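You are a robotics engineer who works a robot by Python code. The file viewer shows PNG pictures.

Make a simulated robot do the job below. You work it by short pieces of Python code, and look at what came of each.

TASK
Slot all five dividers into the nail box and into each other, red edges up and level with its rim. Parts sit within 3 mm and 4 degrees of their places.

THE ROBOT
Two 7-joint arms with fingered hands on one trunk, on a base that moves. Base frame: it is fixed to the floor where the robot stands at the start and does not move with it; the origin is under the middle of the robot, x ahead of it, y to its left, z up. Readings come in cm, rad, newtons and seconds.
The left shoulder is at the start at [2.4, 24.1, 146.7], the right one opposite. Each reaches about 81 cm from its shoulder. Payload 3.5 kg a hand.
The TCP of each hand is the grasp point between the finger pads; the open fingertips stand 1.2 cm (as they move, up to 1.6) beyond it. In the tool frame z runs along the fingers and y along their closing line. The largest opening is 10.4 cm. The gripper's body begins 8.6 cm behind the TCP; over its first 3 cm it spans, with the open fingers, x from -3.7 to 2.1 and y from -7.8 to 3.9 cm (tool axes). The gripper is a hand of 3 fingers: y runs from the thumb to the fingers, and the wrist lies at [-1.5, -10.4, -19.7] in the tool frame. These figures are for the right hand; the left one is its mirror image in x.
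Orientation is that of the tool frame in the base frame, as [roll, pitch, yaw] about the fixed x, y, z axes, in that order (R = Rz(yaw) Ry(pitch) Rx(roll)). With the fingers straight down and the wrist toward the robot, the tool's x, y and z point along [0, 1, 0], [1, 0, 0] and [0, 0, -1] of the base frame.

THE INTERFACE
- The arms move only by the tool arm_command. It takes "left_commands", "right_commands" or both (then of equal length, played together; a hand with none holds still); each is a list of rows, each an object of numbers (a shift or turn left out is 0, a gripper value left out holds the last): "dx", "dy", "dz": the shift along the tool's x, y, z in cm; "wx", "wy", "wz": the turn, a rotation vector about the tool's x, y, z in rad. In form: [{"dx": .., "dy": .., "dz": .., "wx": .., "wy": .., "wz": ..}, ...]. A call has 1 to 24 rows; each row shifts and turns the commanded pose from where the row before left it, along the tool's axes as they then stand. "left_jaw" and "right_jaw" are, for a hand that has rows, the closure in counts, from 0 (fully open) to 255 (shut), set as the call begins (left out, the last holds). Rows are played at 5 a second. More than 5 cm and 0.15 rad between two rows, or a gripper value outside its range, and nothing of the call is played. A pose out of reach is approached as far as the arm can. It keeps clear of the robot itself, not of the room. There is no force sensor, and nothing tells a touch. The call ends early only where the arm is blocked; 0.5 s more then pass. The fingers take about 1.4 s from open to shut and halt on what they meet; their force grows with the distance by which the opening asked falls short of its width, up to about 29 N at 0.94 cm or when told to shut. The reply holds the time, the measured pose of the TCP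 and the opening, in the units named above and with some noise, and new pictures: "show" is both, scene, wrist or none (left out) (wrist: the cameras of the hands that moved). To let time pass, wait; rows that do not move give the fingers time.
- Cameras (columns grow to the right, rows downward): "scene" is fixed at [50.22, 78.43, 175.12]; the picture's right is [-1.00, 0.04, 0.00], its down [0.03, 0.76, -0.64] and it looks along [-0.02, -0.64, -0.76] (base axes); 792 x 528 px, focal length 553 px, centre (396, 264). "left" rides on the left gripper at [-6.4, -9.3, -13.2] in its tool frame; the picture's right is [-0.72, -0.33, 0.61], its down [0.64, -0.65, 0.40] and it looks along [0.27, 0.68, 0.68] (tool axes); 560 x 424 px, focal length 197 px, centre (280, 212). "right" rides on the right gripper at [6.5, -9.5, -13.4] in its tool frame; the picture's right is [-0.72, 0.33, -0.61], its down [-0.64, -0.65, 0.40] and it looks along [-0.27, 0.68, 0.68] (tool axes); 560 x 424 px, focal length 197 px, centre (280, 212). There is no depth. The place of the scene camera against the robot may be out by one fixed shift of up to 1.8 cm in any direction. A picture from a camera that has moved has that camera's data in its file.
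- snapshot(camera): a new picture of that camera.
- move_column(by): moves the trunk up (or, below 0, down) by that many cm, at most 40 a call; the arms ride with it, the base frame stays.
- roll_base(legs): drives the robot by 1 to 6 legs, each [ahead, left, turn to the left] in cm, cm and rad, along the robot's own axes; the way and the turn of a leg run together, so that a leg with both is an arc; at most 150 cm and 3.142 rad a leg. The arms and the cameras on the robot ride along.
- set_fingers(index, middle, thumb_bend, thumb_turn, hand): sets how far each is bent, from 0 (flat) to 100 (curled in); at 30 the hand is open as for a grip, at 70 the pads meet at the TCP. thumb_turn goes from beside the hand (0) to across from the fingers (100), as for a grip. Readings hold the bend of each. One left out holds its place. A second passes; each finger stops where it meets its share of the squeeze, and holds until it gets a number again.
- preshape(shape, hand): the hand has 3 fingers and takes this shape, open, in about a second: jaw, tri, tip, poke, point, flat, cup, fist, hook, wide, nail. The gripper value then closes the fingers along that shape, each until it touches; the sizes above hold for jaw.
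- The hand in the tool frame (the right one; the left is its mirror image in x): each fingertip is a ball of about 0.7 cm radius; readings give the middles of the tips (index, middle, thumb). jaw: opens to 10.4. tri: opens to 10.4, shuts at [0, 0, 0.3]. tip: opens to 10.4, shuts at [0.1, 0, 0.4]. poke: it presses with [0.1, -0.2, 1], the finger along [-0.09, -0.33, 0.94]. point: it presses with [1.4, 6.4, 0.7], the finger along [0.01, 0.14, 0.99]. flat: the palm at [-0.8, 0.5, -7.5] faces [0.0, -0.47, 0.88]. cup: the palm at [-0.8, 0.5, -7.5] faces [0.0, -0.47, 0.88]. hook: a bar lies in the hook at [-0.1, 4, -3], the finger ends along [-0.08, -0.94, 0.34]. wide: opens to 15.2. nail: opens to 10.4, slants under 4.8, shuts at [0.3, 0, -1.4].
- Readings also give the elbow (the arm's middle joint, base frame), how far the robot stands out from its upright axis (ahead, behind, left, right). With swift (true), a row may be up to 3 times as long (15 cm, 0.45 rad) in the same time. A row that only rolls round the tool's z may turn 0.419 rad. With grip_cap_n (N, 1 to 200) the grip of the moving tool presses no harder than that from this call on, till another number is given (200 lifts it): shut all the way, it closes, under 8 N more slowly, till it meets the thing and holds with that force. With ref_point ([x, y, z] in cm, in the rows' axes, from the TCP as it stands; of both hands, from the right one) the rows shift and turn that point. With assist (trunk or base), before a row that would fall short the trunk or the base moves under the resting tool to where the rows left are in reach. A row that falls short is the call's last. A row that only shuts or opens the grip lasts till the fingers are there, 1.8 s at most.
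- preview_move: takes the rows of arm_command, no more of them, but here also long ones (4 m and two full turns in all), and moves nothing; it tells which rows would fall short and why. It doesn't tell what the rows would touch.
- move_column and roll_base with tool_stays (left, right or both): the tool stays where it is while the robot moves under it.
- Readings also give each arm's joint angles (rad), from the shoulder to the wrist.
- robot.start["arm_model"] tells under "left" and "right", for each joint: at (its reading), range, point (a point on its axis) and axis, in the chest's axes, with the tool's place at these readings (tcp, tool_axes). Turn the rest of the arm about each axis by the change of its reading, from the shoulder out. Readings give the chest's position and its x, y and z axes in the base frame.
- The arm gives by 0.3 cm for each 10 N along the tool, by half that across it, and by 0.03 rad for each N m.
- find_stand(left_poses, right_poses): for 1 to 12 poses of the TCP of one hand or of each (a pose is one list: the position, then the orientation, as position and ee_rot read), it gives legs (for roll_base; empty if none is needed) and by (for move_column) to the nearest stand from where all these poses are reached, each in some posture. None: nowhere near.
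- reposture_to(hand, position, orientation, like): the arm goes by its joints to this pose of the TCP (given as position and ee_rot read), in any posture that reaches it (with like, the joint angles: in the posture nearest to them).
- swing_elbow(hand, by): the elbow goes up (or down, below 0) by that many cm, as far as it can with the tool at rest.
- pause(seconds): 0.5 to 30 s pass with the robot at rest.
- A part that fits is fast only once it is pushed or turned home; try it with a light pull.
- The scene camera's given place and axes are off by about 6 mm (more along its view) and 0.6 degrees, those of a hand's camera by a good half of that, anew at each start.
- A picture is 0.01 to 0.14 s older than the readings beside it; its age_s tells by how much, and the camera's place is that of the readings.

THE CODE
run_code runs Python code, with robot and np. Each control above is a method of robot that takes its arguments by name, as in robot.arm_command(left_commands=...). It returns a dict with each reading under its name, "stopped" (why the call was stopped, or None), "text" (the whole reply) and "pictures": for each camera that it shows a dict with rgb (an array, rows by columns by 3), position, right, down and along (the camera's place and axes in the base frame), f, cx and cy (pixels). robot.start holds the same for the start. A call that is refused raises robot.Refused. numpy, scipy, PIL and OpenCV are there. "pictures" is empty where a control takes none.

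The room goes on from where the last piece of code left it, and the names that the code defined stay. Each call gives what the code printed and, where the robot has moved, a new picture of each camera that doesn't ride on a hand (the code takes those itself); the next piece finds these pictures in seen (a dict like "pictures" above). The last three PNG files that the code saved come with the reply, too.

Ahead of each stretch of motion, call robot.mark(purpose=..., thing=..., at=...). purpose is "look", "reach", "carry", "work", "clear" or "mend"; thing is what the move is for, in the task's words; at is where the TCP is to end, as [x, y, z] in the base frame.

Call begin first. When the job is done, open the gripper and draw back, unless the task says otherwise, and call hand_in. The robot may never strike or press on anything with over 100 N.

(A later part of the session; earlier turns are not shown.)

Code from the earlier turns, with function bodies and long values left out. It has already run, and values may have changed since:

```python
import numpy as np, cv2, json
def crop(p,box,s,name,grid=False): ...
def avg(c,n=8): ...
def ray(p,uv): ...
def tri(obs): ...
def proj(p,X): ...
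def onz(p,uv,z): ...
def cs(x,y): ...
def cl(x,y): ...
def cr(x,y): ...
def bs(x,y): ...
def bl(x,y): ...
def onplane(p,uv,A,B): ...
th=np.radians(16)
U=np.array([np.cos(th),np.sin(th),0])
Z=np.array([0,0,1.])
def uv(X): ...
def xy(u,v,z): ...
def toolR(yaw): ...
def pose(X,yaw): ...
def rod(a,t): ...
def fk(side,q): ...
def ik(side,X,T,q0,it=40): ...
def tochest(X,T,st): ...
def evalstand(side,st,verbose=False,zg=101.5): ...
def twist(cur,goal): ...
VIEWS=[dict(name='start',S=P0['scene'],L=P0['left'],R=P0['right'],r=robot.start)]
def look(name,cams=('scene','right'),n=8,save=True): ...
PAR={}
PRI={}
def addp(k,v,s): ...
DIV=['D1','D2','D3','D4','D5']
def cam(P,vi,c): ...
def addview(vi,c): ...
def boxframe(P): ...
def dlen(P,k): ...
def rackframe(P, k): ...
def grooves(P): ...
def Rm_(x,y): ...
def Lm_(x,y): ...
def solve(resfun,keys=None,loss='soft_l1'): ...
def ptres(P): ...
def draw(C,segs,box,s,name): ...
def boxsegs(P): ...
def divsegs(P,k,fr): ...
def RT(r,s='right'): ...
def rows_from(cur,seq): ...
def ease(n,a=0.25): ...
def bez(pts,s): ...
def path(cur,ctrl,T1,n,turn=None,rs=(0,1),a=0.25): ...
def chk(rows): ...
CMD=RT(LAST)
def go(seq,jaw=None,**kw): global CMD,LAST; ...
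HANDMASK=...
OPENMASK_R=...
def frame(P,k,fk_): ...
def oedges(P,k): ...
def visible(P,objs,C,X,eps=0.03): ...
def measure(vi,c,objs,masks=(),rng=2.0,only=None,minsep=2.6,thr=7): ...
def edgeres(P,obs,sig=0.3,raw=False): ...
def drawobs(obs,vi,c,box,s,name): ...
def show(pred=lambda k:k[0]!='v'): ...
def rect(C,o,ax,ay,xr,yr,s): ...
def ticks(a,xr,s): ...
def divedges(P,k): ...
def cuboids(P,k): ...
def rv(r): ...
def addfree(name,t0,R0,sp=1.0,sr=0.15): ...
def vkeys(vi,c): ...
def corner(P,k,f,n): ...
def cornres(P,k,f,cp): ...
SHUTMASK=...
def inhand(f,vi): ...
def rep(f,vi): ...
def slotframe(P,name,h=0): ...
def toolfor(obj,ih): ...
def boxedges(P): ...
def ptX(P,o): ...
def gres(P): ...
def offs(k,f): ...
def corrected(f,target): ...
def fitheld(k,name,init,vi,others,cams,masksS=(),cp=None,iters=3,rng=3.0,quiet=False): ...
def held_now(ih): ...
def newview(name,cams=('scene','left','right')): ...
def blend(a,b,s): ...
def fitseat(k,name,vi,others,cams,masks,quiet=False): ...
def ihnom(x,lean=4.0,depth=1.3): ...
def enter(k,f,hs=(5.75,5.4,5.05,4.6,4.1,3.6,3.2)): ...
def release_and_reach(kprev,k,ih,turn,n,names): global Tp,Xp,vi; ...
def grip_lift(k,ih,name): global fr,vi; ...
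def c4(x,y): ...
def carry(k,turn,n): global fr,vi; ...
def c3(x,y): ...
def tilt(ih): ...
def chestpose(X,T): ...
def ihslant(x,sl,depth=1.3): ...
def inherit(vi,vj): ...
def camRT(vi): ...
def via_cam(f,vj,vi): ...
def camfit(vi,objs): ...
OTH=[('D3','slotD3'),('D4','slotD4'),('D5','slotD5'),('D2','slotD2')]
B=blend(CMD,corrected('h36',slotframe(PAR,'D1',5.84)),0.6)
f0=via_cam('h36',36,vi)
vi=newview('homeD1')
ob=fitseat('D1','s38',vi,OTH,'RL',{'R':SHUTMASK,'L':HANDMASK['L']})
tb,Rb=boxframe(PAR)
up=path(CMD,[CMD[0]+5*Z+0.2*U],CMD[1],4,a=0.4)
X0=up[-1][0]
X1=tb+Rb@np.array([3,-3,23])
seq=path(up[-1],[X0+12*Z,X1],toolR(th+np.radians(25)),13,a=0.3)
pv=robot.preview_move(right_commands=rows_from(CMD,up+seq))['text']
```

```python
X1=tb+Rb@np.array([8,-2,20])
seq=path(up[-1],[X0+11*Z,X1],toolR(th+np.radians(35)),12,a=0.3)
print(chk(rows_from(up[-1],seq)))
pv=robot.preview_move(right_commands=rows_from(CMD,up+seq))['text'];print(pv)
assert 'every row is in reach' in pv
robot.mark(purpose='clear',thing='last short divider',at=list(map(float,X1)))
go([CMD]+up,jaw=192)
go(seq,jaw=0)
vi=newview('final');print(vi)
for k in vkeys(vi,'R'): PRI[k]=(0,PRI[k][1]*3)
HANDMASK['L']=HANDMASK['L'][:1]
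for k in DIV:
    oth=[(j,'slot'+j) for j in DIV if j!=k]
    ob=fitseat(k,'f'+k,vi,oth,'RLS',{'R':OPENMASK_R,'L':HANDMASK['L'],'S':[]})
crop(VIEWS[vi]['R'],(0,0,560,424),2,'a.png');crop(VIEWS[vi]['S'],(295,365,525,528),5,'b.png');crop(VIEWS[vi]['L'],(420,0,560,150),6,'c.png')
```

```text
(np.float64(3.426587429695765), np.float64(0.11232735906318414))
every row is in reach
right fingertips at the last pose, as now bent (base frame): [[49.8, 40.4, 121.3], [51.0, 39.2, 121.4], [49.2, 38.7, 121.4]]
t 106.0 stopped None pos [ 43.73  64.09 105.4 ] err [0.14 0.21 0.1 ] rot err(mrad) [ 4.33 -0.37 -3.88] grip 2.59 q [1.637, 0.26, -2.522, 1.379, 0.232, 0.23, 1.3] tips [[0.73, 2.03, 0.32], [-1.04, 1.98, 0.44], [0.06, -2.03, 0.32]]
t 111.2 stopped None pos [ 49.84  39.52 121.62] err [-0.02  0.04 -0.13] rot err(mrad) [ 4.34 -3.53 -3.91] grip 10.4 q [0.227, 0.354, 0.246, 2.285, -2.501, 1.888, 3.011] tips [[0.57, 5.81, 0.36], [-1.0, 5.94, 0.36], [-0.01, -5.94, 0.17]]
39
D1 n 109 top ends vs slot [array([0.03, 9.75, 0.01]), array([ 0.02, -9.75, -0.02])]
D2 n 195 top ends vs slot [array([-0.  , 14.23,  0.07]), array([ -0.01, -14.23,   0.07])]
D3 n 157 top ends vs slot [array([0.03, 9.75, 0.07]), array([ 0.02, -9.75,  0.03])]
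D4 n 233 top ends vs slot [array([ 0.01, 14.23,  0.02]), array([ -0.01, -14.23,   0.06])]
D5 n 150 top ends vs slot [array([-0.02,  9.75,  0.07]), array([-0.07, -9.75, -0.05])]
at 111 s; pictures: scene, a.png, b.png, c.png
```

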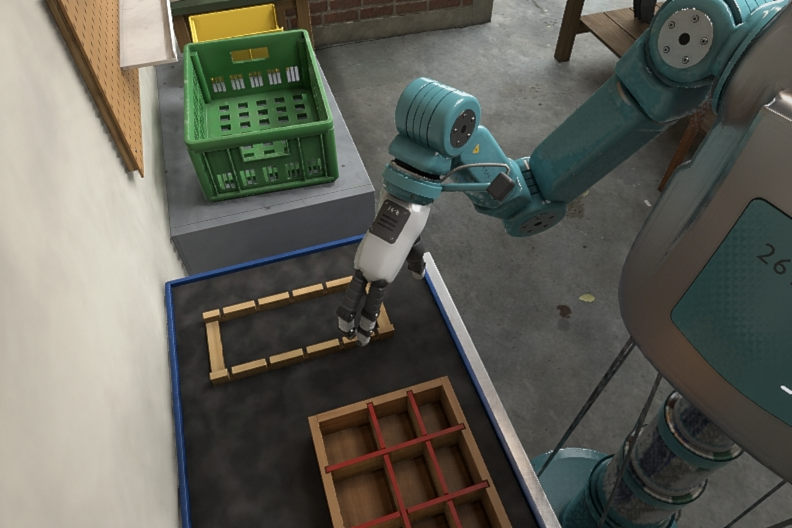

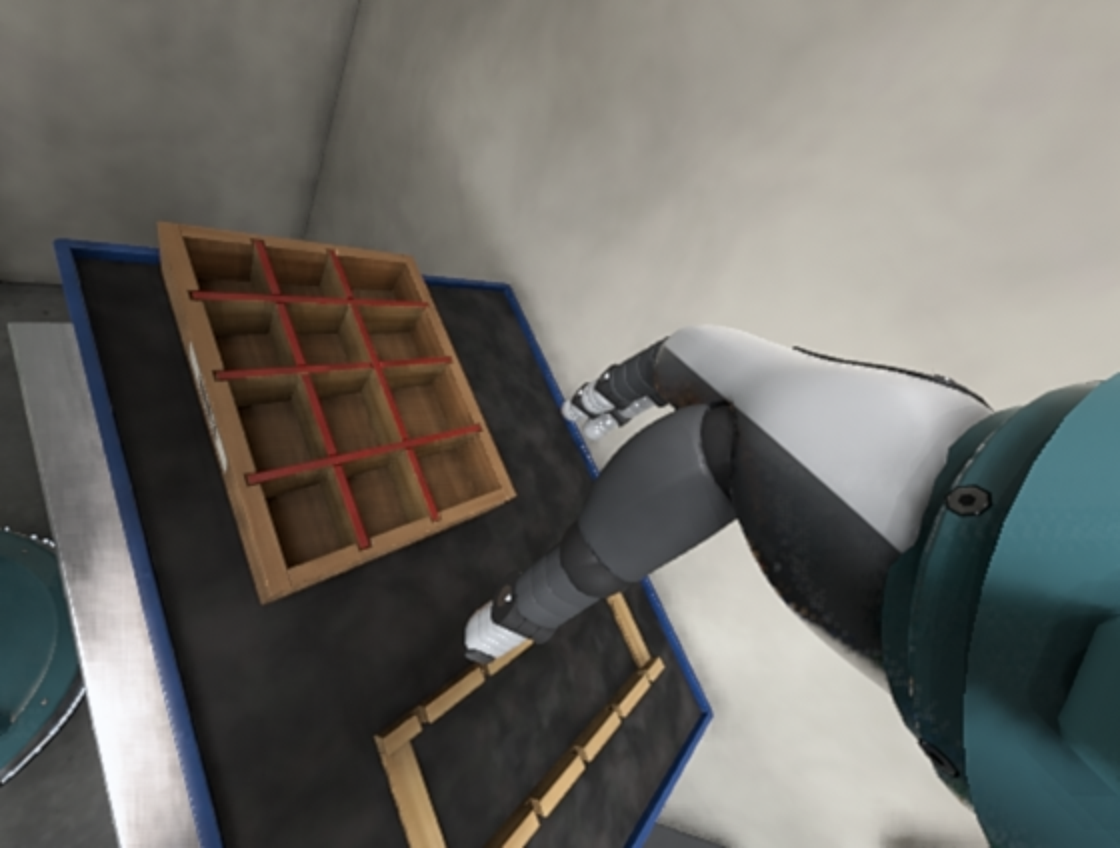

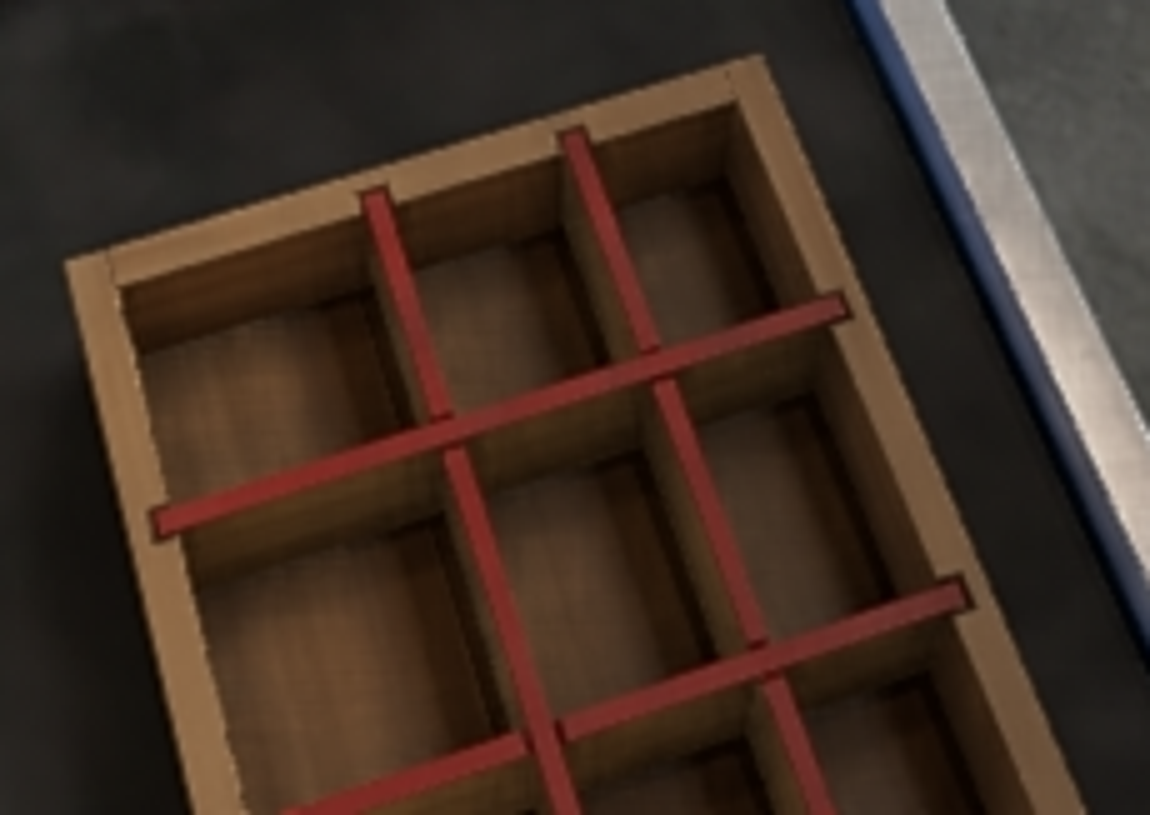

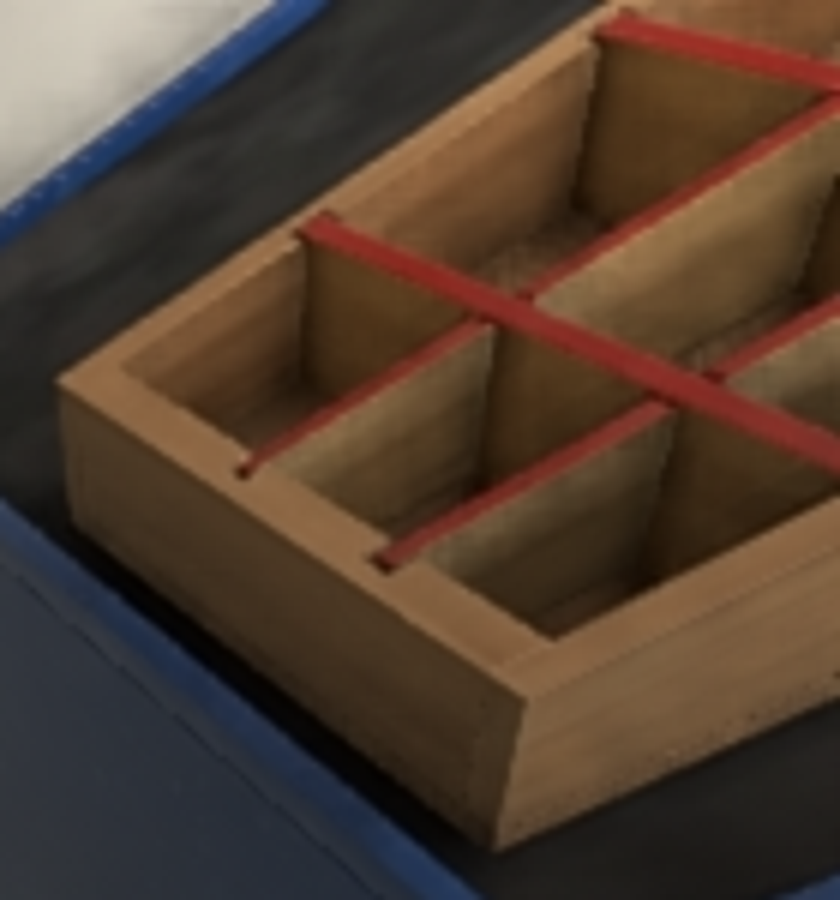

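Request:
hand_in()

```text
Handed in.
```

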